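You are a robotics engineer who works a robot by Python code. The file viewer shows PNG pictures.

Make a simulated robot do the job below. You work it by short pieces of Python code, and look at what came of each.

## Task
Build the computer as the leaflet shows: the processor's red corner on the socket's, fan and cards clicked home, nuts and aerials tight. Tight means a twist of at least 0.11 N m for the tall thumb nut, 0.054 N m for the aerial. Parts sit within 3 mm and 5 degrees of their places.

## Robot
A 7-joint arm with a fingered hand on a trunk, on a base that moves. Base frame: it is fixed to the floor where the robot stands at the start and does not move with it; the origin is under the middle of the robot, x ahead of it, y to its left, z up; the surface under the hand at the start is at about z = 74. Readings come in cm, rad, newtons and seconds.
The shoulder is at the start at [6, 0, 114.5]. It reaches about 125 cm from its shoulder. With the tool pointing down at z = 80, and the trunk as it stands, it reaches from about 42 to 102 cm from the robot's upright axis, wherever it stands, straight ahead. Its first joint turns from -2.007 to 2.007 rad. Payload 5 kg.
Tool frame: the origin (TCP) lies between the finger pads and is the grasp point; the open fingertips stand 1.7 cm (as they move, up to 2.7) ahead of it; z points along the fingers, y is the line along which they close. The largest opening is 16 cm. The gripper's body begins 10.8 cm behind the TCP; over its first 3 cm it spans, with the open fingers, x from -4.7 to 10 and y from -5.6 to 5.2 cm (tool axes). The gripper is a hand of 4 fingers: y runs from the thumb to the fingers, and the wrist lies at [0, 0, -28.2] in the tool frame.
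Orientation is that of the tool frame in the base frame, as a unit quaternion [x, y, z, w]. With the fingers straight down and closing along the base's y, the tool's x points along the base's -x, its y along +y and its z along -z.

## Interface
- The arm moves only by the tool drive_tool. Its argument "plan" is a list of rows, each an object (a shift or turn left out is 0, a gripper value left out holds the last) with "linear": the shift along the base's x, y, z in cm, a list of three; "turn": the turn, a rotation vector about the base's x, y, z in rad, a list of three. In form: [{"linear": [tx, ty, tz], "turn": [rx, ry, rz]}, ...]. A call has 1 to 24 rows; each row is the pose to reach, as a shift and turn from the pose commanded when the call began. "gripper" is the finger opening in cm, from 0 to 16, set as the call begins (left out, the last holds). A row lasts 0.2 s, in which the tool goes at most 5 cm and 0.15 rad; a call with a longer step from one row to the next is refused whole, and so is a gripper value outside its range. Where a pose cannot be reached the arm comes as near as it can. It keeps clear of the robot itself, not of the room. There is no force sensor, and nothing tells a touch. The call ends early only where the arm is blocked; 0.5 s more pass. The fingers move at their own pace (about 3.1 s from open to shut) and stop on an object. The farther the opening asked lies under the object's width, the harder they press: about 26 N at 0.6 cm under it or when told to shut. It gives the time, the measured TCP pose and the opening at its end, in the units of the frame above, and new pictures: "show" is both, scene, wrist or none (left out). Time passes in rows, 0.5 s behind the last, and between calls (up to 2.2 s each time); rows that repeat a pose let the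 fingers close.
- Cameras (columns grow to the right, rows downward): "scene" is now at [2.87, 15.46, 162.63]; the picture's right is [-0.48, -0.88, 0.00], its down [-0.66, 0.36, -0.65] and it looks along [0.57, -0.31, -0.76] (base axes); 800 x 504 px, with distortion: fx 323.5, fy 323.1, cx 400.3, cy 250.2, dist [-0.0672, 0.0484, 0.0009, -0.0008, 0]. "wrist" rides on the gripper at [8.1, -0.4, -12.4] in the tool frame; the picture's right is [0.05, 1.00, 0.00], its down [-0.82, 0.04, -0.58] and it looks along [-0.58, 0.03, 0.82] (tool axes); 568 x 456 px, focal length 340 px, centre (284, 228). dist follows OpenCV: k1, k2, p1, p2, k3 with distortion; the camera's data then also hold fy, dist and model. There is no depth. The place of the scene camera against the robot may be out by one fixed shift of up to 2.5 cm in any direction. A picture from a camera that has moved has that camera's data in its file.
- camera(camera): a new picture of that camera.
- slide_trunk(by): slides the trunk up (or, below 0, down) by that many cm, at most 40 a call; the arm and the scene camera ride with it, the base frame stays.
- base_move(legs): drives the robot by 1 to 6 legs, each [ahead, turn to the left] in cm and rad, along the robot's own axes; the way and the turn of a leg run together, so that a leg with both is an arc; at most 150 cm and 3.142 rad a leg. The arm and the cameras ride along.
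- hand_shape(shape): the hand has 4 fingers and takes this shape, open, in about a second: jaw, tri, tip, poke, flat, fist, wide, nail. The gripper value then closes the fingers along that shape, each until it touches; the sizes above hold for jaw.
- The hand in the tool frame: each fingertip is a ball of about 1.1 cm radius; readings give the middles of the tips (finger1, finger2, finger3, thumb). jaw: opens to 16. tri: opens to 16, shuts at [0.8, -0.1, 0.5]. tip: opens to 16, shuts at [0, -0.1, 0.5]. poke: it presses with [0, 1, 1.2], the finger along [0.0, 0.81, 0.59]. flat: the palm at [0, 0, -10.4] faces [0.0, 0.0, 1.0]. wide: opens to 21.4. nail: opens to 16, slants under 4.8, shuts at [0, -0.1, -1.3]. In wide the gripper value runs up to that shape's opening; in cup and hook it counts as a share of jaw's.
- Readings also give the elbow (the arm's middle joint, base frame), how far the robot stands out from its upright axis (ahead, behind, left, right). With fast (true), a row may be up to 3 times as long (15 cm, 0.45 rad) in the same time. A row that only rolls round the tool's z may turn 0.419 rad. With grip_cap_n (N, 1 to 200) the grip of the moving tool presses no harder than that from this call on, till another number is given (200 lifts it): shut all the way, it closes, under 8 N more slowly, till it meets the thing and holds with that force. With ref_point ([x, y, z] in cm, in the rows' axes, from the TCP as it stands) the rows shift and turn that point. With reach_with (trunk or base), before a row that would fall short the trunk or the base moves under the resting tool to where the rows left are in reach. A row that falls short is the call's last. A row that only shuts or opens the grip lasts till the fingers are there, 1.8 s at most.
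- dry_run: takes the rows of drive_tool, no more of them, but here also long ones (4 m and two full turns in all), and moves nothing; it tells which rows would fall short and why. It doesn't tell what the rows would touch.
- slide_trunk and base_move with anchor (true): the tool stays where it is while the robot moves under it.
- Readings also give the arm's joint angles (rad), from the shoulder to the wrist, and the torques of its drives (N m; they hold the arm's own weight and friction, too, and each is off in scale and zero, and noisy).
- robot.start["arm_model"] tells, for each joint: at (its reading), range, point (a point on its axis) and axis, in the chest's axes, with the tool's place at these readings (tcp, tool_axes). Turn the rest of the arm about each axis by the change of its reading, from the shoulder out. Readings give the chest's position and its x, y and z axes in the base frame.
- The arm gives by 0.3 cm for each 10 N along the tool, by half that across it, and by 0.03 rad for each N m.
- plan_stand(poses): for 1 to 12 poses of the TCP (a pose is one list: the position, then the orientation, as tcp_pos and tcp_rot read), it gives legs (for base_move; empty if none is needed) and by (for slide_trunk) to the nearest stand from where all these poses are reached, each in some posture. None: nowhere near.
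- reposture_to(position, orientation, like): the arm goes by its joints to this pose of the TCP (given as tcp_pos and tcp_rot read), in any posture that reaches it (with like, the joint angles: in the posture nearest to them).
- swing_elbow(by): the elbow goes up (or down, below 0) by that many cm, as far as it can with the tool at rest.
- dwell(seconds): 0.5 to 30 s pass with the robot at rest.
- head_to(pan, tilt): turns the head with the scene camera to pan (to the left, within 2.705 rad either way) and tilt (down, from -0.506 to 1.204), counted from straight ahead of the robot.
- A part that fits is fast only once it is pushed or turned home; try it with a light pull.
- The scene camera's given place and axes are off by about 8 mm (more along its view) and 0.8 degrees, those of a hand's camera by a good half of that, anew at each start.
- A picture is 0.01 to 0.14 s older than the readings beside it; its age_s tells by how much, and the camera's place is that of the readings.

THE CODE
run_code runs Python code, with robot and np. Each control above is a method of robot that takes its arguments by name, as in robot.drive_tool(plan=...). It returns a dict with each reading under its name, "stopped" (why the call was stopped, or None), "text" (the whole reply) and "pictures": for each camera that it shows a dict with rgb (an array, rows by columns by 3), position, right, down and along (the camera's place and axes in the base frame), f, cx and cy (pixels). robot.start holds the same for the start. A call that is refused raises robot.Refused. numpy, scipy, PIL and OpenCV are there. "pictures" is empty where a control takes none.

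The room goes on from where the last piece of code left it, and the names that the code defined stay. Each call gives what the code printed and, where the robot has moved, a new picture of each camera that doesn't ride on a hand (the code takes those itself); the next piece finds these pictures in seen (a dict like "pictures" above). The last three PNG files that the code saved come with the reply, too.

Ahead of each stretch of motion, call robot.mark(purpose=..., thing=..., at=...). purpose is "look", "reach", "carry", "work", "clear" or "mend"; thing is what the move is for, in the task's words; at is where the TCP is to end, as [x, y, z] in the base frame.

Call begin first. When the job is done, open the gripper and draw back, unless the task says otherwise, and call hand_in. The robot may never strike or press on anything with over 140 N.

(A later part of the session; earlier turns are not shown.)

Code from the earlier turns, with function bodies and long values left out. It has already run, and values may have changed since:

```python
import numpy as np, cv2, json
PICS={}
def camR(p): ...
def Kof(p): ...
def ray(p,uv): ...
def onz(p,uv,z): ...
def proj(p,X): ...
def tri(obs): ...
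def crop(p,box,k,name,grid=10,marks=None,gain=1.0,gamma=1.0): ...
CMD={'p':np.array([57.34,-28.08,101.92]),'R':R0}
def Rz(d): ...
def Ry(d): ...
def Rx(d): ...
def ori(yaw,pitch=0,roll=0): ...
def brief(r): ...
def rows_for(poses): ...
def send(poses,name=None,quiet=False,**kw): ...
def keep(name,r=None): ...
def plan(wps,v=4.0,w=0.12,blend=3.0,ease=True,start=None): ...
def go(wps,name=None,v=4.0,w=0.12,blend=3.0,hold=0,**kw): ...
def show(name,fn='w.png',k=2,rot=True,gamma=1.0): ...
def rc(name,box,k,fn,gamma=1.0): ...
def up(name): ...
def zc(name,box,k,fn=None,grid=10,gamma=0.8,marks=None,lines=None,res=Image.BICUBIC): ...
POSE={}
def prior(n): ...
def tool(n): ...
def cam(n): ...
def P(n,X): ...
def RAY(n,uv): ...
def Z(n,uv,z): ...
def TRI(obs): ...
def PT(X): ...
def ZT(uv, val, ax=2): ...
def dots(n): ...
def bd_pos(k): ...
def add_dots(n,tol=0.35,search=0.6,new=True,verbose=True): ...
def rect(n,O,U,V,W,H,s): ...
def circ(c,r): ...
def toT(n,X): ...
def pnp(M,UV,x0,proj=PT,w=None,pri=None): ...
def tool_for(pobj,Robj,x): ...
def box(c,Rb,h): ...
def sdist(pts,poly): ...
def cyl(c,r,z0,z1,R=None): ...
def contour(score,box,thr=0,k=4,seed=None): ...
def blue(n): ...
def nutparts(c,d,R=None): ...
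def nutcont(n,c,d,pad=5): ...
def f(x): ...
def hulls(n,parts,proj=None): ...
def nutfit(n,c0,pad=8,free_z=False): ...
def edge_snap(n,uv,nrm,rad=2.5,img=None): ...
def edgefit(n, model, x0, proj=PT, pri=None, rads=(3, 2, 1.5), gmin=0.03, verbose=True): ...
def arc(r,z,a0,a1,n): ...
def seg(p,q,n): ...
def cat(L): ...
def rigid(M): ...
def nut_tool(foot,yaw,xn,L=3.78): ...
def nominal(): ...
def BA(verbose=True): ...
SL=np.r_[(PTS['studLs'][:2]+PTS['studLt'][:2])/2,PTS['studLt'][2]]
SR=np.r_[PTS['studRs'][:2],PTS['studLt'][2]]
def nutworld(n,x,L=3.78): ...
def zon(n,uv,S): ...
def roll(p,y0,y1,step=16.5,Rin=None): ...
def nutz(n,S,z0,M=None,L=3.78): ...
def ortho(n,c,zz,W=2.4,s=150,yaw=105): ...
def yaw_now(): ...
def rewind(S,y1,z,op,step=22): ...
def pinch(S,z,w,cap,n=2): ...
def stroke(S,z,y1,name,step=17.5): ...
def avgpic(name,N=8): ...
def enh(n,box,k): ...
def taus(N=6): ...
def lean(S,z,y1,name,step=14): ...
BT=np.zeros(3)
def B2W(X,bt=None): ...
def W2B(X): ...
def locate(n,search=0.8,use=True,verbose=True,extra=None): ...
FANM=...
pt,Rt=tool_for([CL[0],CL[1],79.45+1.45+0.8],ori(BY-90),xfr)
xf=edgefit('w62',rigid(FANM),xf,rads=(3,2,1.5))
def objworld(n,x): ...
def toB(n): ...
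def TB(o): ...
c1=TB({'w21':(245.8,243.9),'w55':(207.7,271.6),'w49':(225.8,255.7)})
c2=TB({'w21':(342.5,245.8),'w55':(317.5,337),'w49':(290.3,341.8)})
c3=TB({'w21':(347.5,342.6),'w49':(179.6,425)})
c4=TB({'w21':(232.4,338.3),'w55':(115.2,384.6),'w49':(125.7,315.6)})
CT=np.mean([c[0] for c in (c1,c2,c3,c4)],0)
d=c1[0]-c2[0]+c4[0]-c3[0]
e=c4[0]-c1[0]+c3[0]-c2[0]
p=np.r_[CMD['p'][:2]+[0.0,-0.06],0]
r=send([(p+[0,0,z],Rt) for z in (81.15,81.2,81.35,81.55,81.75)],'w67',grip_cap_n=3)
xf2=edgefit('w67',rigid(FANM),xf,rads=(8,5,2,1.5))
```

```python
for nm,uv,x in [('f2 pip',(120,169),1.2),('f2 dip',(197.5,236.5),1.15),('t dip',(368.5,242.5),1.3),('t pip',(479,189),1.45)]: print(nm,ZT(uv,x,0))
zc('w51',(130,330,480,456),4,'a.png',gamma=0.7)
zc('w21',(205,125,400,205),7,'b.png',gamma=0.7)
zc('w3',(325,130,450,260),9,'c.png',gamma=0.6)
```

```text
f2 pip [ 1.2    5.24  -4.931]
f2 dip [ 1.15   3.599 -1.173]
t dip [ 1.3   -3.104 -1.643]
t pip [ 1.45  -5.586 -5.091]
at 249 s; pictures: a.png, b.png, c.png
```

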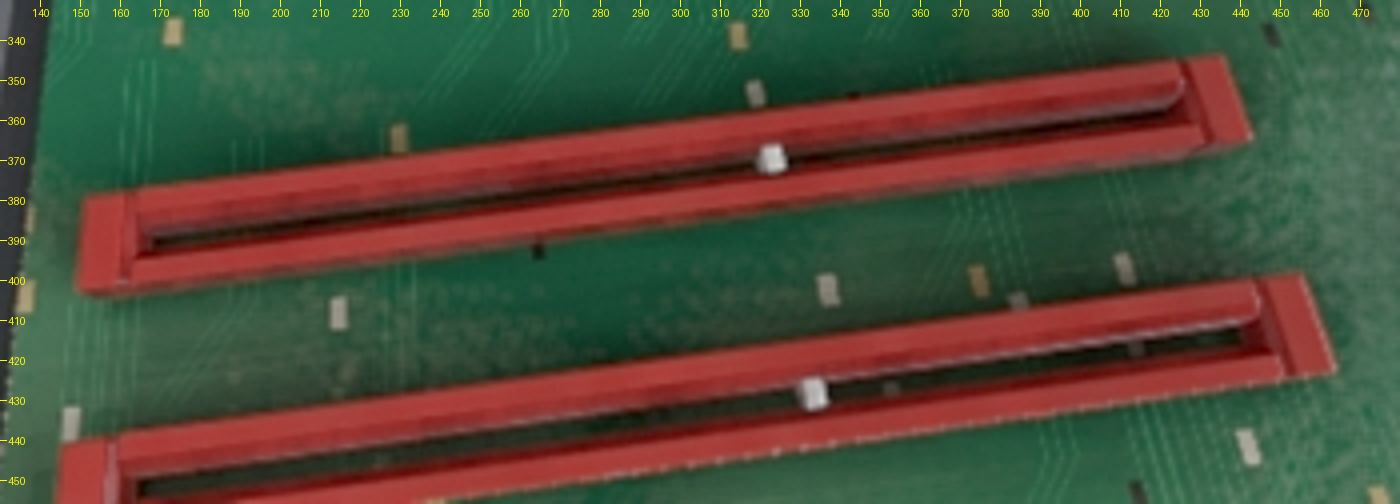

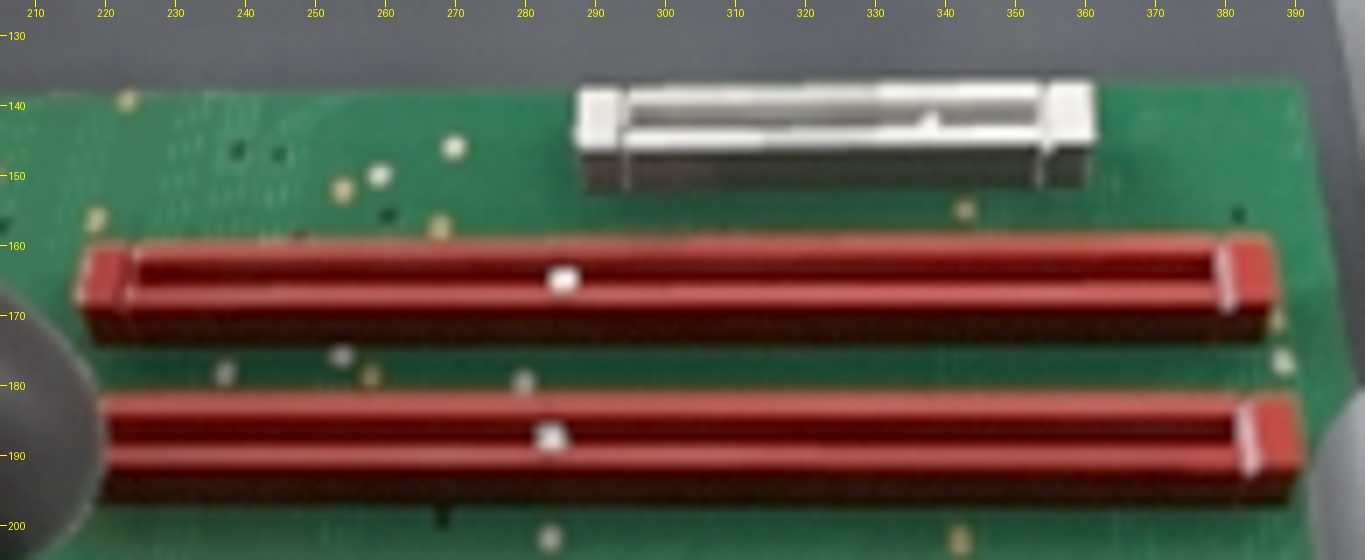

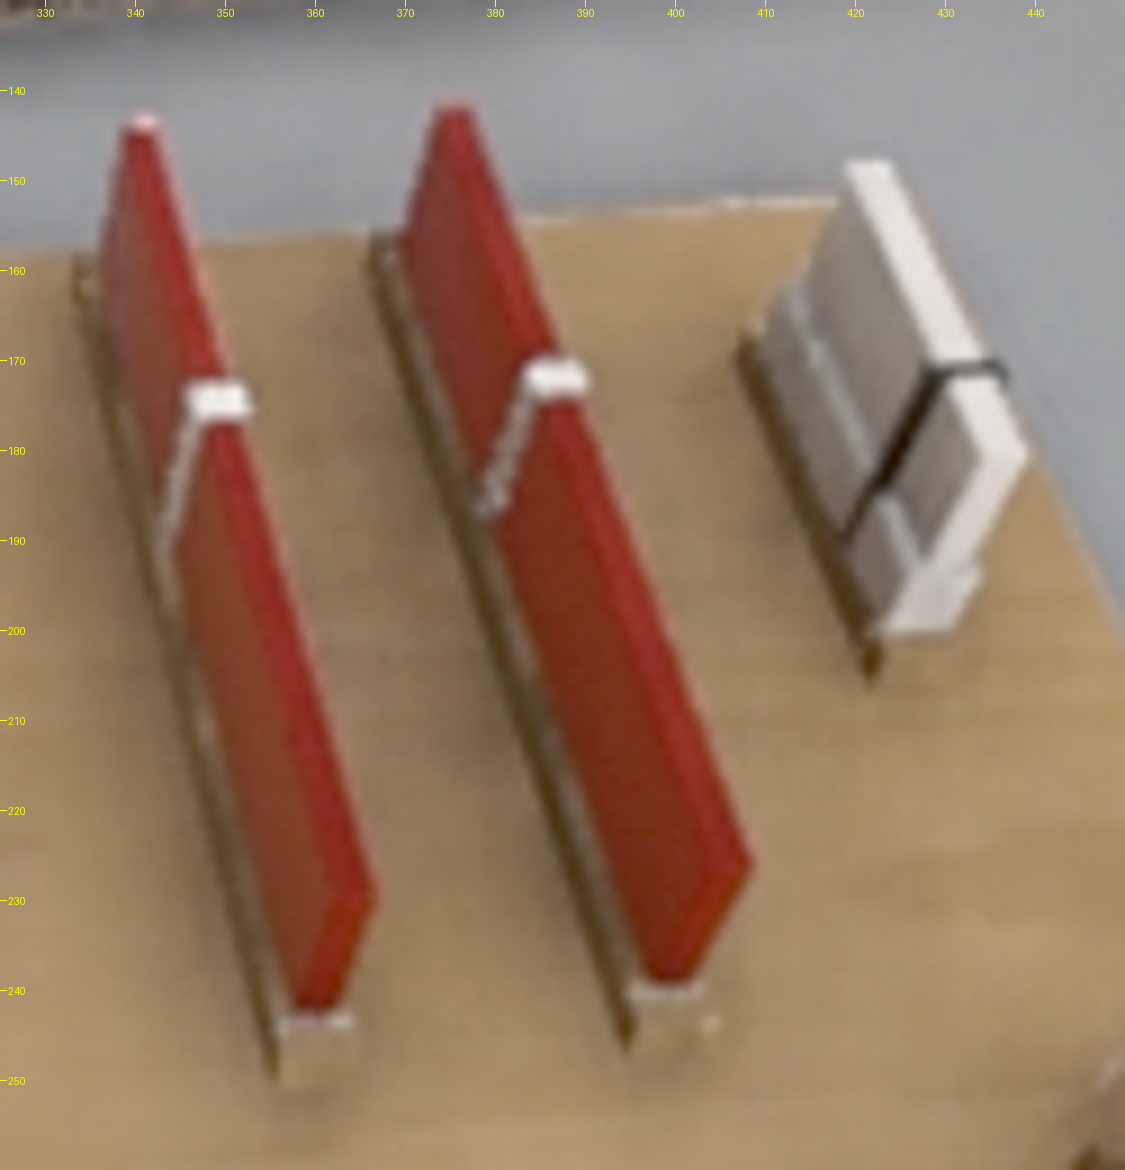

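```python
r=robot.camera(camera='scene')
from PIL import Image
Image.fromarray(r['pictures']['scene']['rgb']).resize((1600,1008),Image.LANCZOS).save('s.png')
show('w3n','a.png',k=2)
show('w16','b.png',k=2)
for n in ['w3','w3n','w4','w5','w12','w13','w14','w15','w16','w17','w46','w58','w59']:
    print(n,np.round(PICS[n]['tcp'],1),np.round(PICS[n]['position'],1),np.round(PICS[n]['along'],2))
```

```text
w3 [ 62. -43.  95.] [ 54.  -41.3 107.5] [ 0.57 -0.11 -0.81]
w3n [ 62. -43.  95.] [ 54.  -41.3 107.5] [ 0.57 -0.11 -0.81]
w4 [ 62.2 -40.2  80.8] [ 54.3 -40.1  93.4] [ 0.58 -0.01 -0.82]
w5 [ 62.3 -40.3  75.6] [ 54.4 -39.9  88.2] [ 0.57 -0.01 -0.82]
w12 [ 69. -41.  83.] [ 69.6 -32.8  95.4] [-0.03 -0.58 -0.82]
w13 [ 69.4 -41.   78.4] [ 69.4 -32.5  90.6] [ 0.01 -0.6  -0.8 ]
w14 [ 69.8 -41.1  78.4] [ 69.6 -32.5  90.9] [ 0.01 -0.6  -0.8 ]
w15 [ 69.  -41.   81.1] [ 69.6 -32.8  93.6] [-0.03 -0.58 -0.82]
w16 [ 69.4 -45.7  77.1] [ 68.6 -37.3  89.5] [ 0.08 -0.58 -0.81]
w17 [ 69.5 -45.8  76.9] [ 68.6 -37.5  89.4] [ 0.05 -0.58 -0.81]
w46 [ 62.2 -32.4  81.5] [ 54.3 -31.3  94. ] [ 0.57 -0.07 -0.82]
w58 [ 72.4 -29.5  81.2] [ 66.  -24.9  93.6] [ 0.47 -0.34 -0.82]
w59 [ 72.4 -29.7  76.8] [ 65.7 -25.   89.1] [ 0.48 -0.33 -0.82]
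at 249 s; pictures: s.png, a.png, b.png
```

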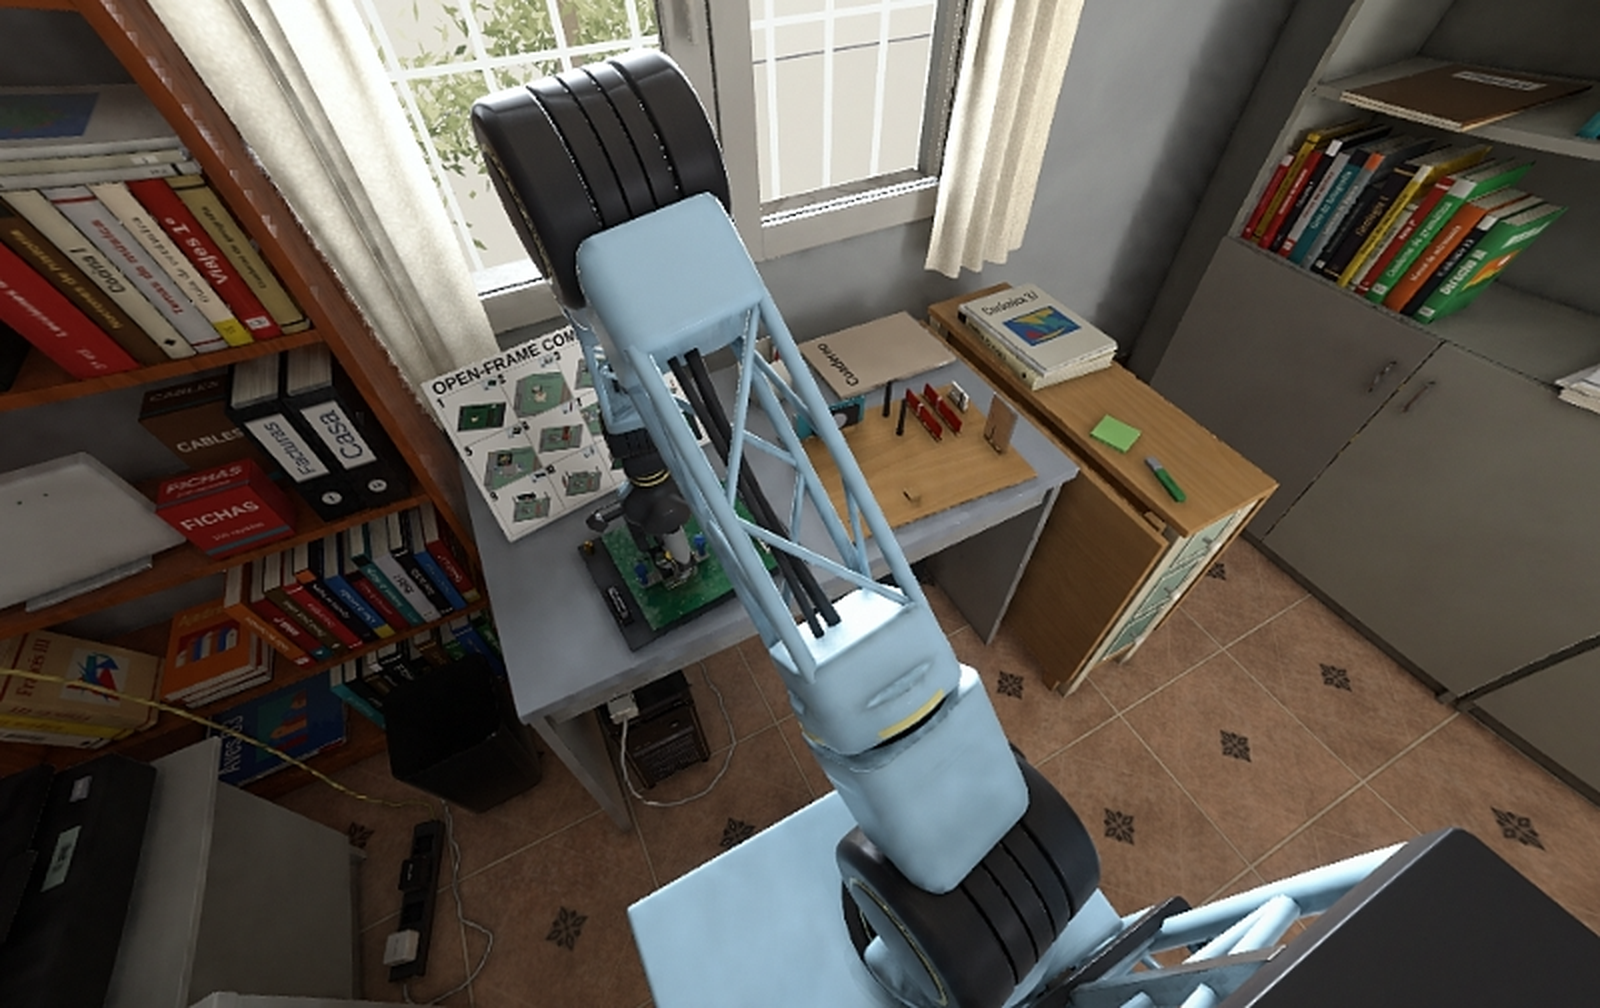

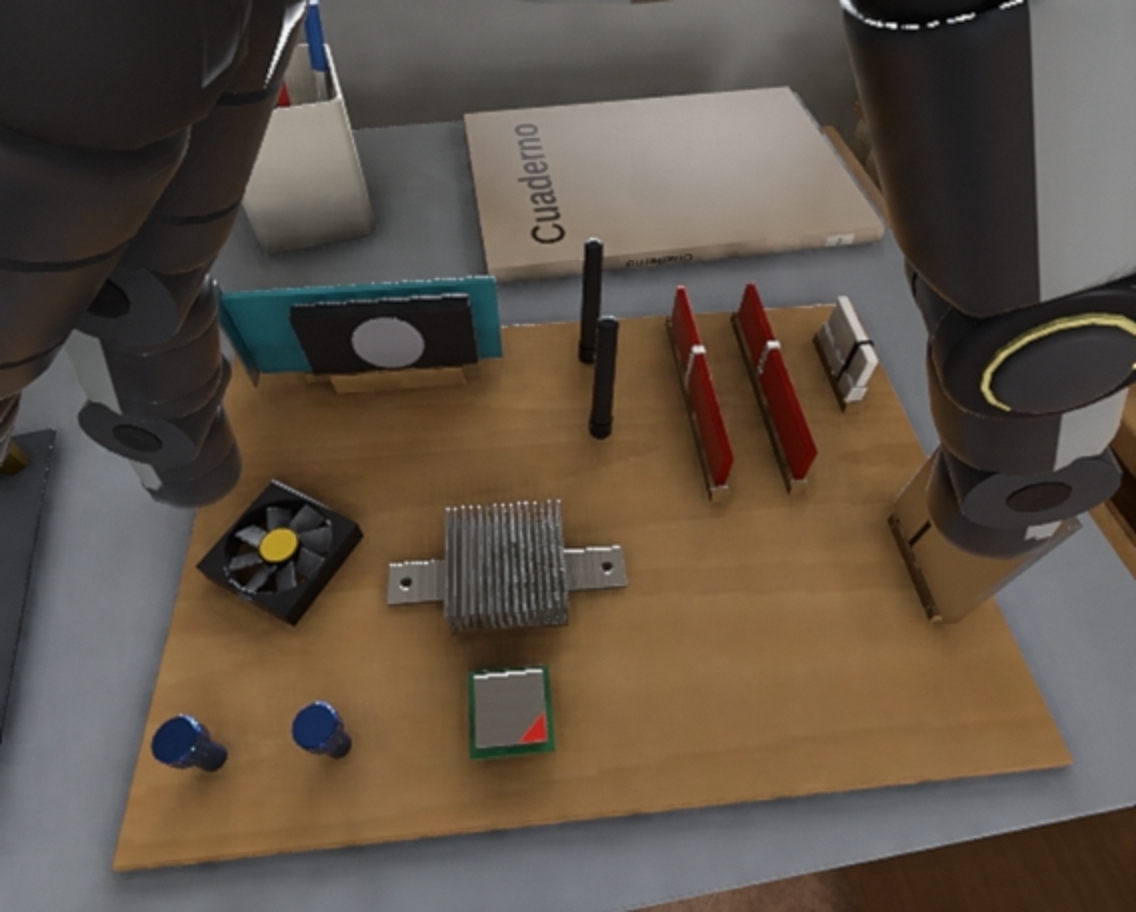

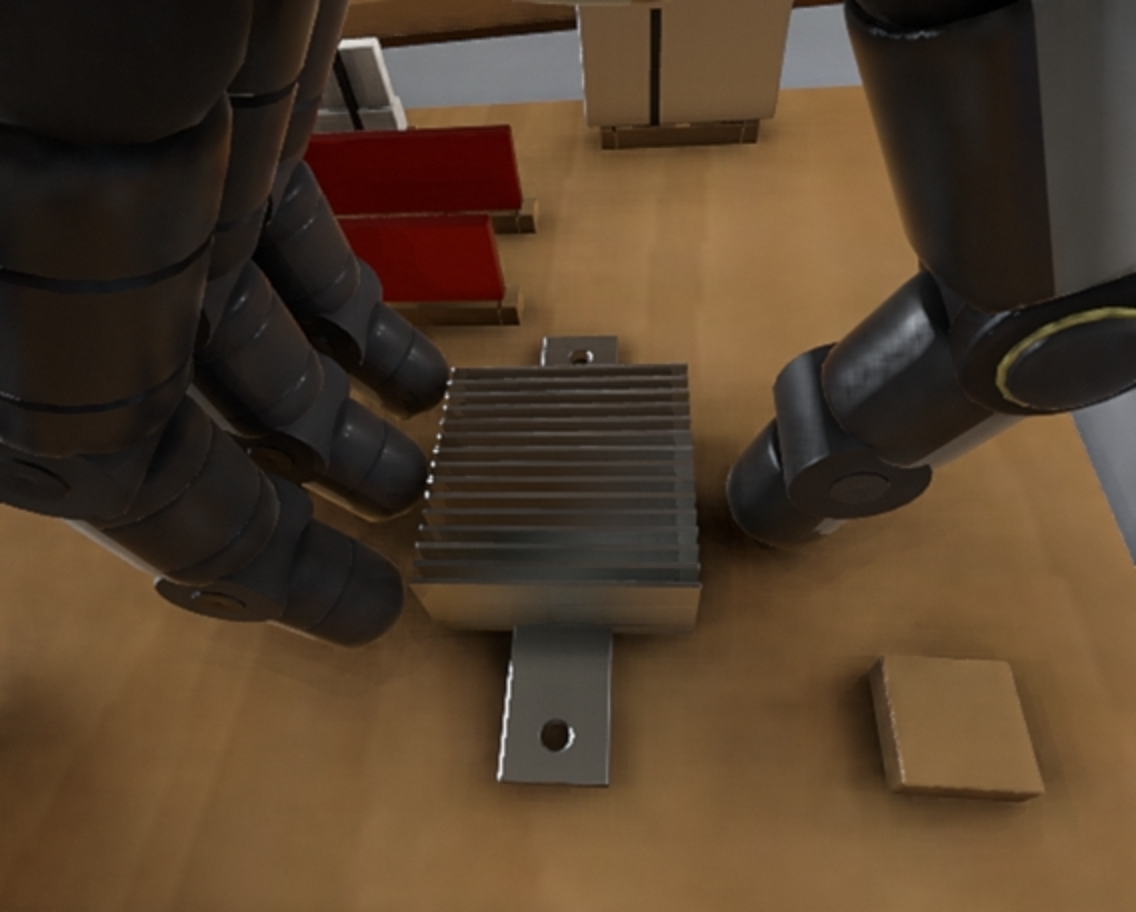

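```python
zc('w3n',(280,105,460,265),7,'a.png')
zc('w16',(140,0,410,175),5,'b.png')
show('w12','c.png',k=2)
```

```text
at 249 s; pictures: a.png, b.png, c.png
```

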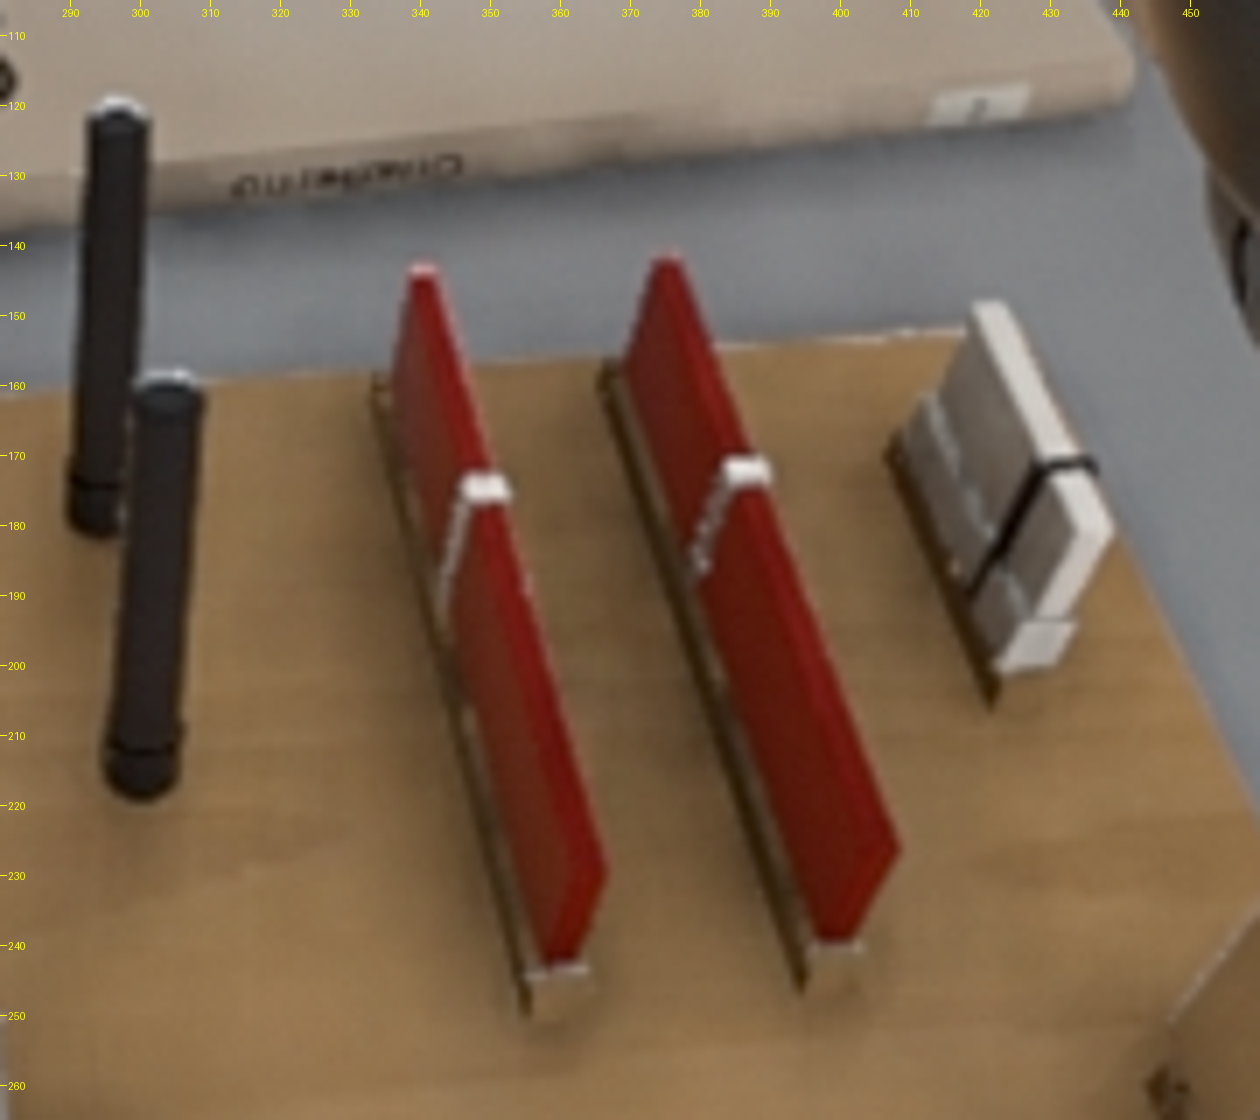

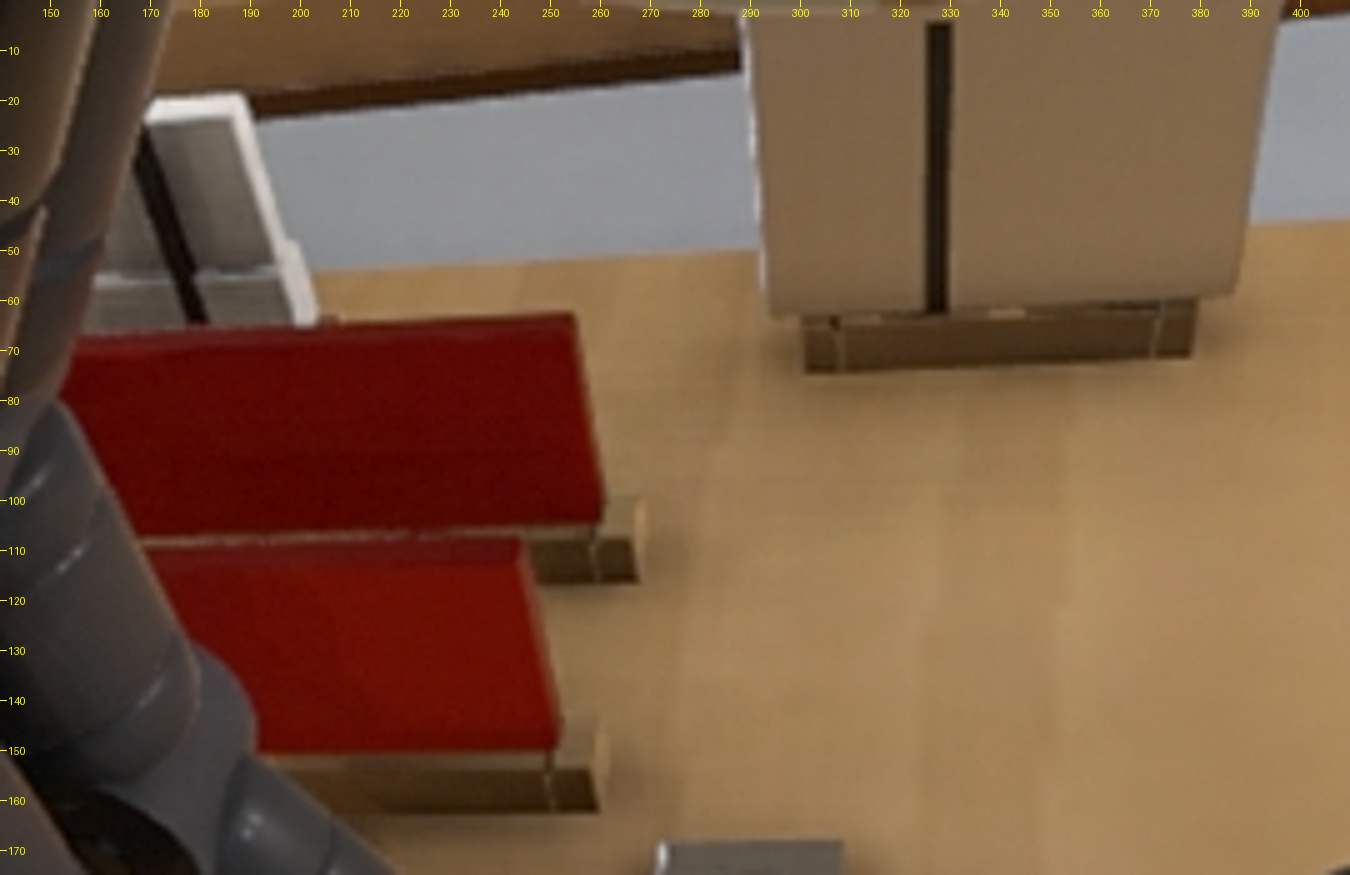

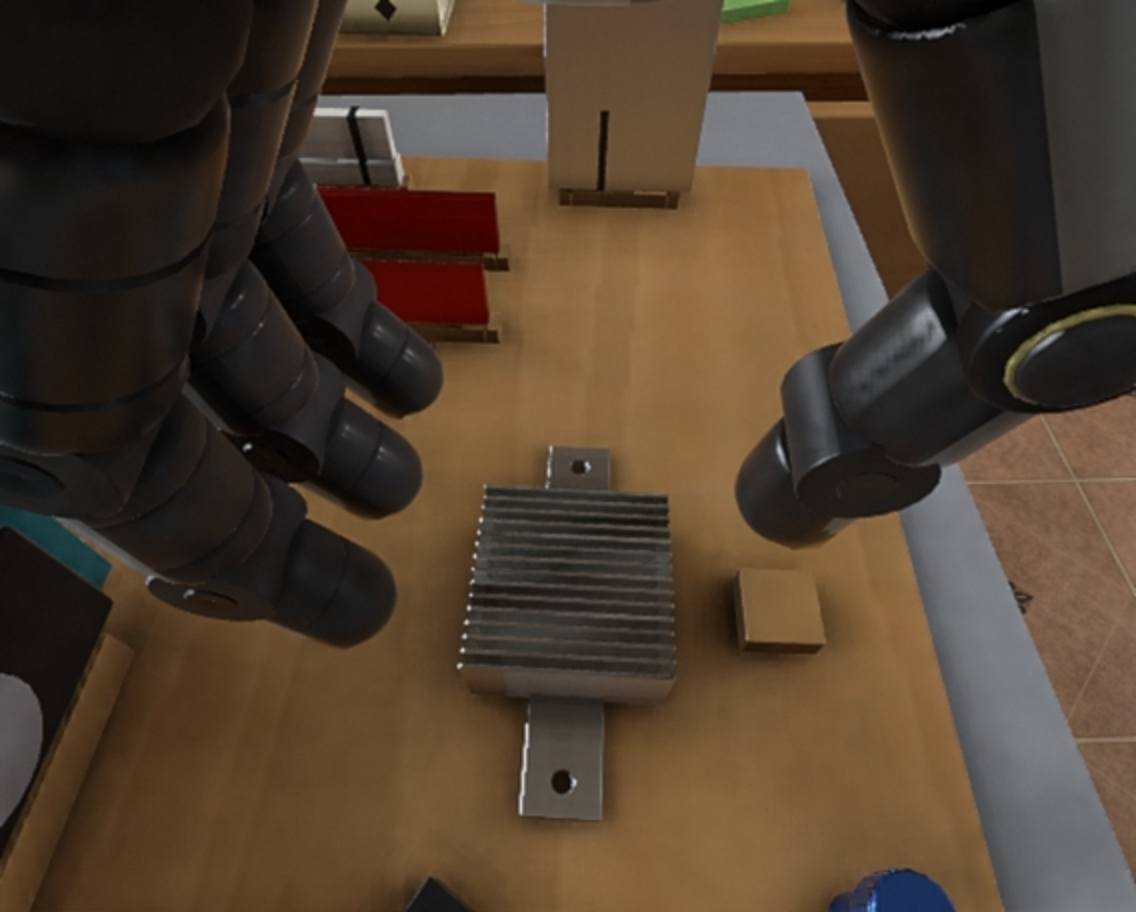

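```python
np.set_printoptions(precision=2,suppress=True)
print('R1 near top',TRI({'w3n':(364.0,229.3),'w16':(244.2,109.5)}))
print('R2 near top',TRI({'w3n':(405.8,226.2),'w16':(254.8,64.3)}))
print('R1 near bot +y',TRI({'w3n':(356.3,243.3),'w16':(251.3,150.0)}))
print('R2 near bot +y',TRI({'w3n':(396.3,240),'w16':(260.0,104.8)}))
print('H1 near bot +y',TRI({'w3n':(355.3,250.5),'w16':(259.5,162.3)}))
print('H2 near bot +y',TRI({'w3n':(394.7,247),'w16':(267.5,116.5)}))
print('W near top +y',TRI({'w3n':(434,181),'w16':(186.5,23)}))
print('W near top -y',TRI({'w3n':(439,180),'w16':(188.5,18.5)}))
print('W step +y',TRI({'w3n':(425.5,194.2),'w16':(196.3,54)}))
for uv in [(340.3,142.7),(349.3,174.5),(364,229.3),(375.3,141.3),(386.6,172),(405.8,226.2)]:
    print(Z('w3n',uv,78.45))
zc('w12',(150,40,360,180),6,'a.png')
zc('w15',(150,10,380,170),6,'b.png')
```

```text
R1 near top (array([ 71.87, -53.14,  78.39]), array([0.51, 1.01]))
R2 near top (array([ 71.49, -57.6 ,  78.38]), array([0.33, 0.59]))
R1 near bot +y (array([ 71.9 , -52.81,  75.74]), array([0.23, 0.42]))
R2 near bot +y (array([ 71.57, -57.38,  75.63]), array([0.27, 0.45]))
H1 near bot +y (array([ 71.57, -52.77,  74.74]), array([0.33, 0.61]))
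H2 near bot +y (array([ 71.2 , -57.31,  74.71]), array([0.48, 0.79]))
W near top +y (array([ 76.54, -62.88,  78.9 ]), array([0.2 , 0.36]))
W near top -y (array([ 76.5 , -63.45,  78.96]), array([0.45, 0.81]))
W step +y (array([ 76.42, -62.57,  76.82]), array([0.06, 0.11]))
[ 85.13 -54.36  78.45]
[ 79.66 -53.89  78.45]
[ 71.9  -53.14  78.45]
[ 84.6  -58.8   78.45]
[ 79.26 -58.34  78.45]
[ 71.48 -57.58  78.45]
at 249 s; pictures: a.png, b.png
```

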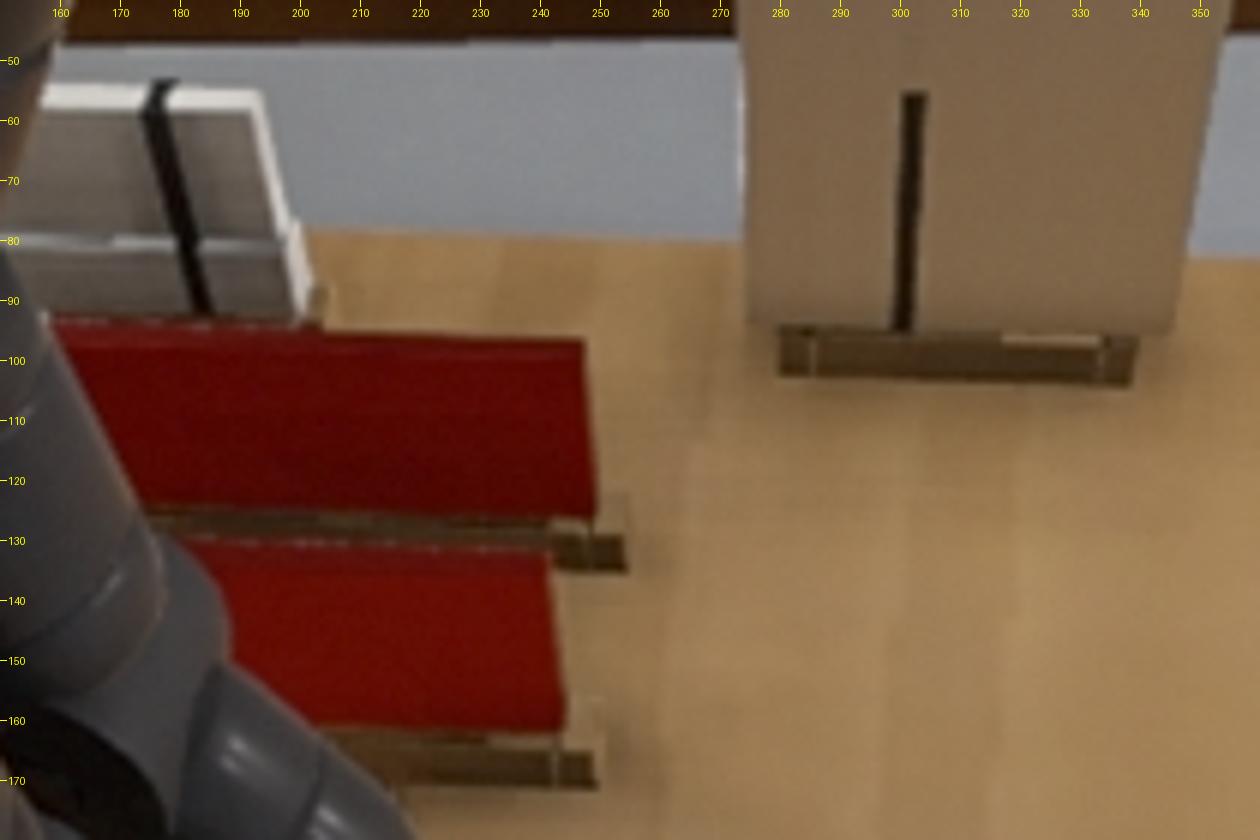

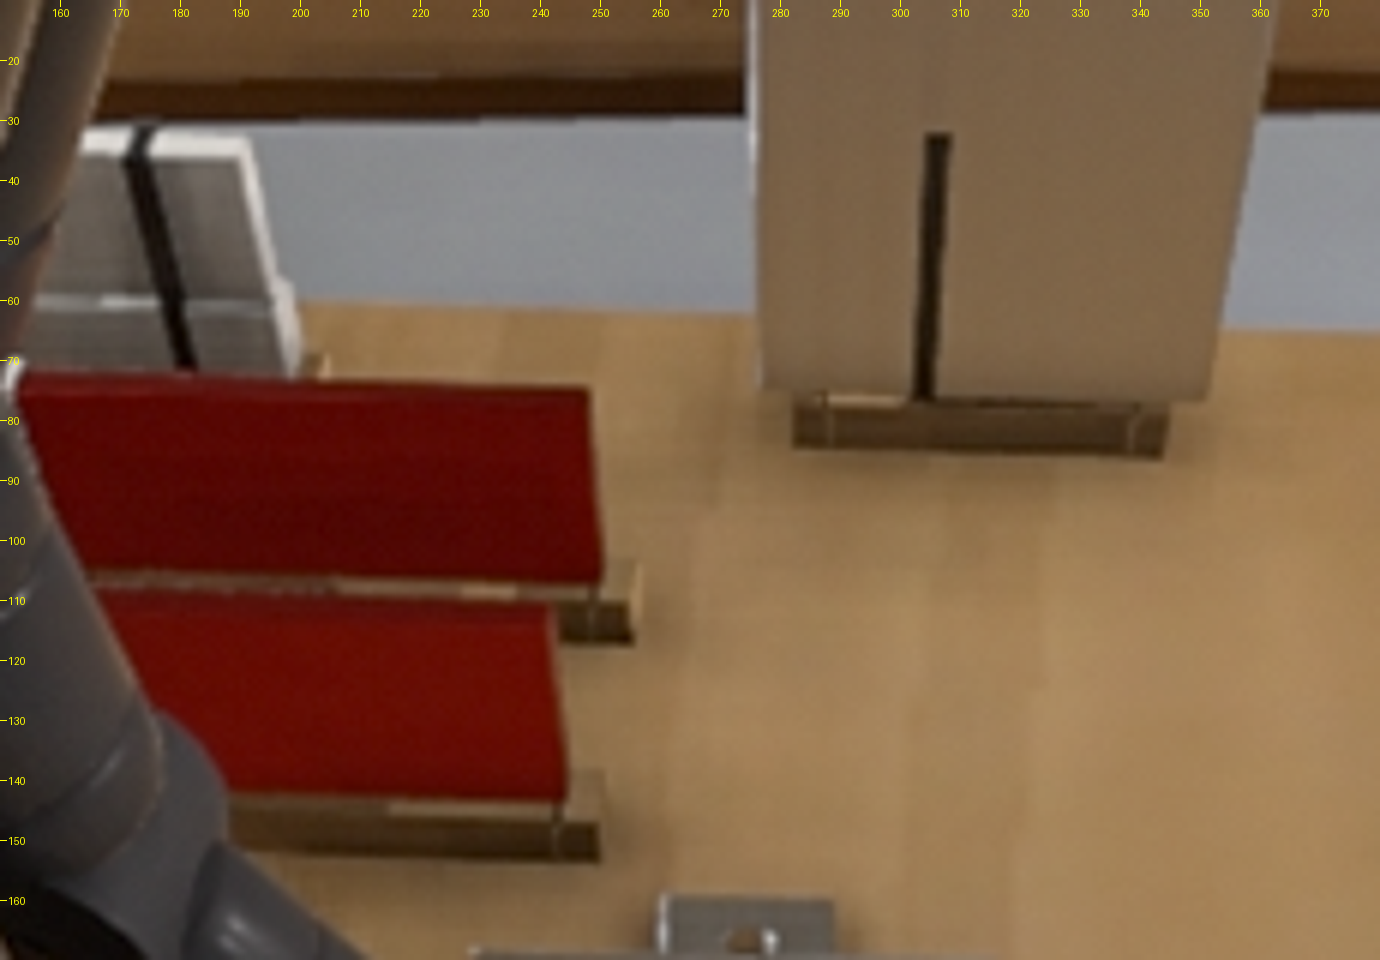

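```python
for n in ['w8','w9','w18','w21','w22','w29','w31','w43','w49','w51','w55','w62','w63','w66','w67']:
    print(n,np.round(PICS[n]['tcp'],1),np.round(PICS[n]['position'],1),np.round(PICS[n]['along'],2), P(n,np.array([68.8,-5.95,76.5])))
zc('w51',(130,320,480,456),4,'a.png',gamma=0.6)
zc('w21',(200,120,410,210),6,'b.png',gamma=0.6)
show('w67','c.png',gamma=0.7)
```

```text
w8 [67.2  4.  83.4] [64.  11.9 95.4] [ 0.23 -0.56 -0.8 ] [[302.29 173.62]]
w9 [66.9  3.6 76.8] [63.7 11.6 89. ] [ 0.22 -0.56 -0.8 ] [[284.76 106.89]]
w18 [66.9  3.9 82.3] [65.  12.1 94.8] [ 0.14 -0.57 -0.81] [[286.59 164.76]]
w21 [66.7  3.6 84.3] [64.6 11.6 96.8] [ 0.14 -0.57 -0.81] [[284.02 187.79]]
w22 [ 62.6 -26.7  82.9] [ 56.3 -31.9  95.4] [ 0.45  0.36 -0.82] [[146.69 107.81]]
w29 [65.9  9.  81.6] [68.5  1.4 94. ] [-0.18  0.55 -0.82] [[226.77 718.94]]
w31 [66.2  9.2 81.6] [64.5 17.  94.2] [ 0.13 -0.56 -0.82] [[296.35 113.84]]
w43 [66.2  9.1 82.6] [60.9 15.3 95.2] [ 0.38 -0.44 -0.82] [[384.15 143.23]]
w49 [67.2 -1.2 83.1] [60.4  3.3 95.6] [ 0.49 -0.31 -0.82] [[335.94 240.04]]
w51 [67.  -1.3 81.5] [67.  -9.4 94. ] [ 0.02  0.58 -0.82] [[323.18 370.12]]
w55 [67.1 -1.4 81.3] [62.7  5.5 93.7] [ 0.33 -0.48 -0.81] [[309.42 213.21]]
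w62 [66.6  4.3 82.4] [65.7 12.5 94.9] [ 0.08 -0.57 -0.82] [[279.37 160.92]]
w63 [66.6  4.3 81.5] [65.5 12.5 94. ] [ 0.08 -0.57 -0.82] [[277.29 152.36]]
w66 [66.7  4.2 81.3] [65.5 12.4 93.6] [ 0.09 -0.57 -0.82] [[278.25 149.46]]
w67 [66.7  4.2 81.6] [65.6 12.4 94.1] [ 0.08 -0.57 -0.82] [[278.19 152.81]]
at 249 s; pictures: a.png, b.png, c.png
```

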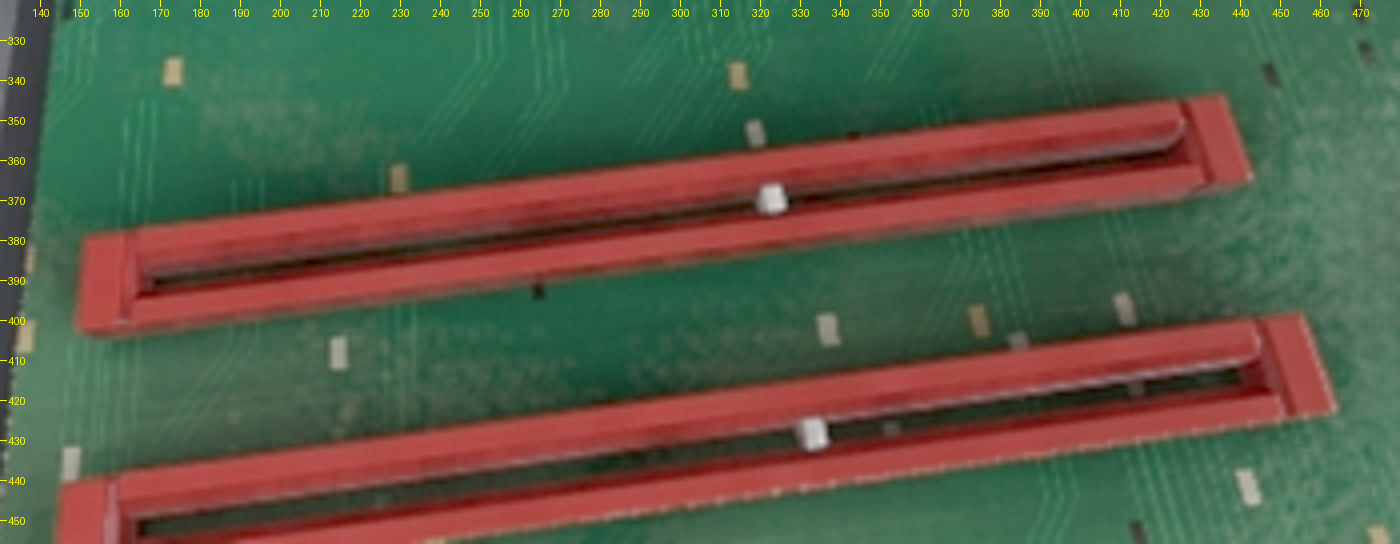

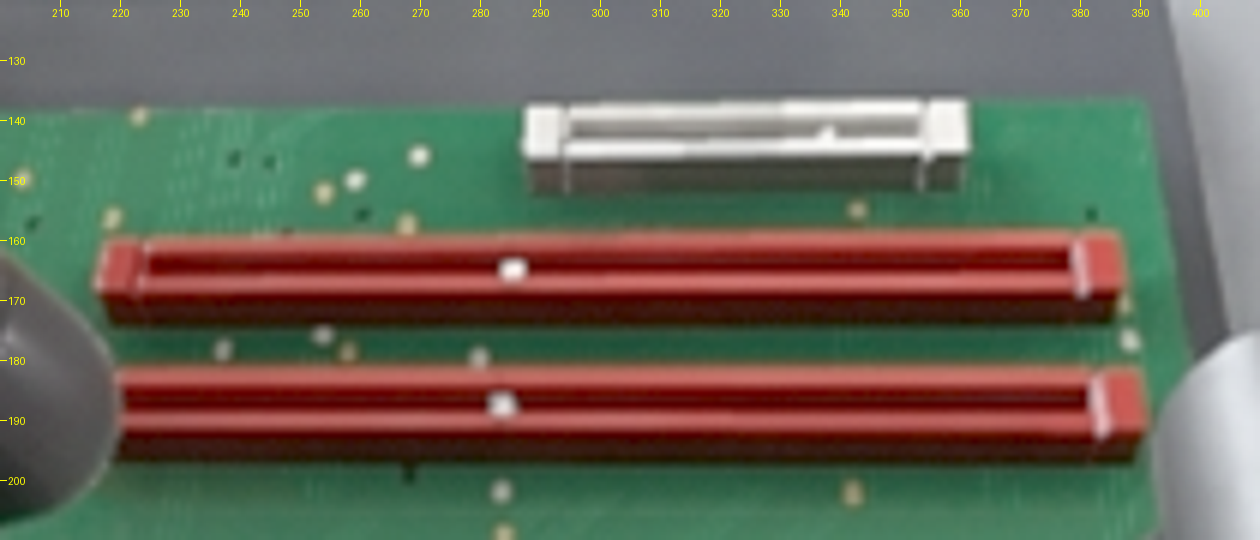

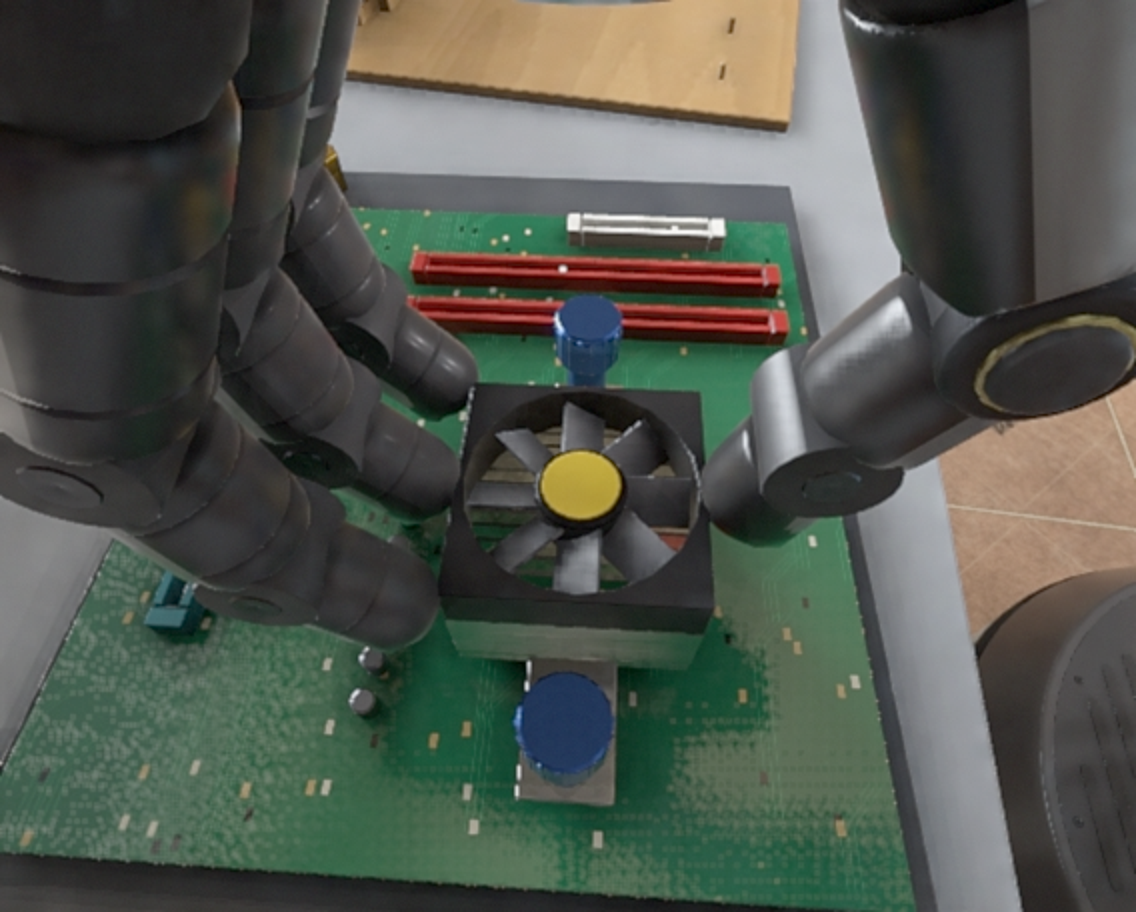

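```python
print('A -x,+y',TB({'w51':(150.8,379),'w21':(391.2,191.7)}))
print('A -x,-y',TB({'w51':(149.2,402.5),'w21':(390,181.3)}))
print('B +x,+y',TB({'w51':(456,398),'w21':(215.7,168.3)}))
print('B +x,-y',TB({'w51':(464,422.7),'w21':(217.5,159.7)}))
print('B -x,+y',TB({'w51':(145.5,440.5),'w21':(387.7,168)}))
print('keyA',TB({'w51':(323,369.5),'w21':(283.7,187.5)}))
print('keyB',TB({'w51':(333.5,428.3),'w21':(285.4,165)}))
for zt in (76.6,76.7):
  print(zt)
  for uv in [(150.8,379),(436.5,343.7),(443,364.5),(149.2,402.5),(456,398),(464,422.7),(145.5,440.5)]: print(Z('w51',uv,zt))
  for uv in [(217.5,159.7),(386.5,158.5),(387.7,168),(215.7,168.3),(287.5,137.7),(361,136.5),(361.8,145.2),(287.2,146.2),(338,142.5)]: print('  ',Z('w21',uv,zt))
for n in ['w49','w55','w43','w22']: show(n,n+'.png',gamma=0.7)
```

```text
A -x,+y (array([60.53, -6.15, 76.7 ]), array([0.35, 0.21]))
A -x,-y (array([60.63, -7.17, 76.73]), array([0.31, 0.18]))
B +x,+y (array([74.83, -7.39, 76.7 ]), array([0.18, 0.09]))
B +x,-y (array([74.91, -8.39, 76.7 ]), array([0.6, 0.3]))
B -x,+y (array([60.76, -8.65, 76.68]), array([0.01, 0.  ]))
keyA (array([68.8 , -5.93, 76.55]), array([0.32, 0.2 ]))
keyB (array([69.04, -8.42, 76.54]), array([0.36, 0.19]))
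76.6
[60.48 -6.13 76.6 ]
[74.68 -4.87 76.6 ]
[74.72 -5.88 76.6 ]
[60.6  -7.15 76.6 ]
[74.89 -7.37 76.6 ]
[74.93 -8.38 76.6 ]
[60.73 -8.65 76.6 ]
   [74.99 -8.5  76.6 ]
   [60.82 -9.81 76.6 ]
   [60.74 -8.73 76.6 ]
   [74.87 -7.48 76.6 ]
   [ 69.36 -11.74  76.6 ]
   [ 62.94 -12.37  76.6 ]
   [ 62.85 -11.26  76.6 ]
   [ 69.23 -10.64  76.6 ]
   [ 64.88 -11.45  76.6 ]
76.7
[60.52 -6.15 76.7 ]
[74.64 -4.9  76.7 ]
[74.67 -5.9  76.7 ]
[60.64 -7.16 76.7 ]
[74.84 -7.39 76.7 ]
[74.88 -8.39 76.7 ]
[60.76 -8.65 76.7 ]
   [74.94 -8.4  76.7 ]
   [60.84 -9.71 76.7 ]
   [60.76 -8.63 76.7 ]
   [74.82 -7.39 76.7 ]
   [ 69.34 -11.62  76.7 ]
   [ 62.95 -12.25  76.7 ]
   [ 62.86 -11.15  76.7 ]
   [ 69.2  -10.53  76.7 ]
   [ 64.88 -11.33  76.7 ]
at 249 s; pictures: w55.png, w43.png, w22.png
```

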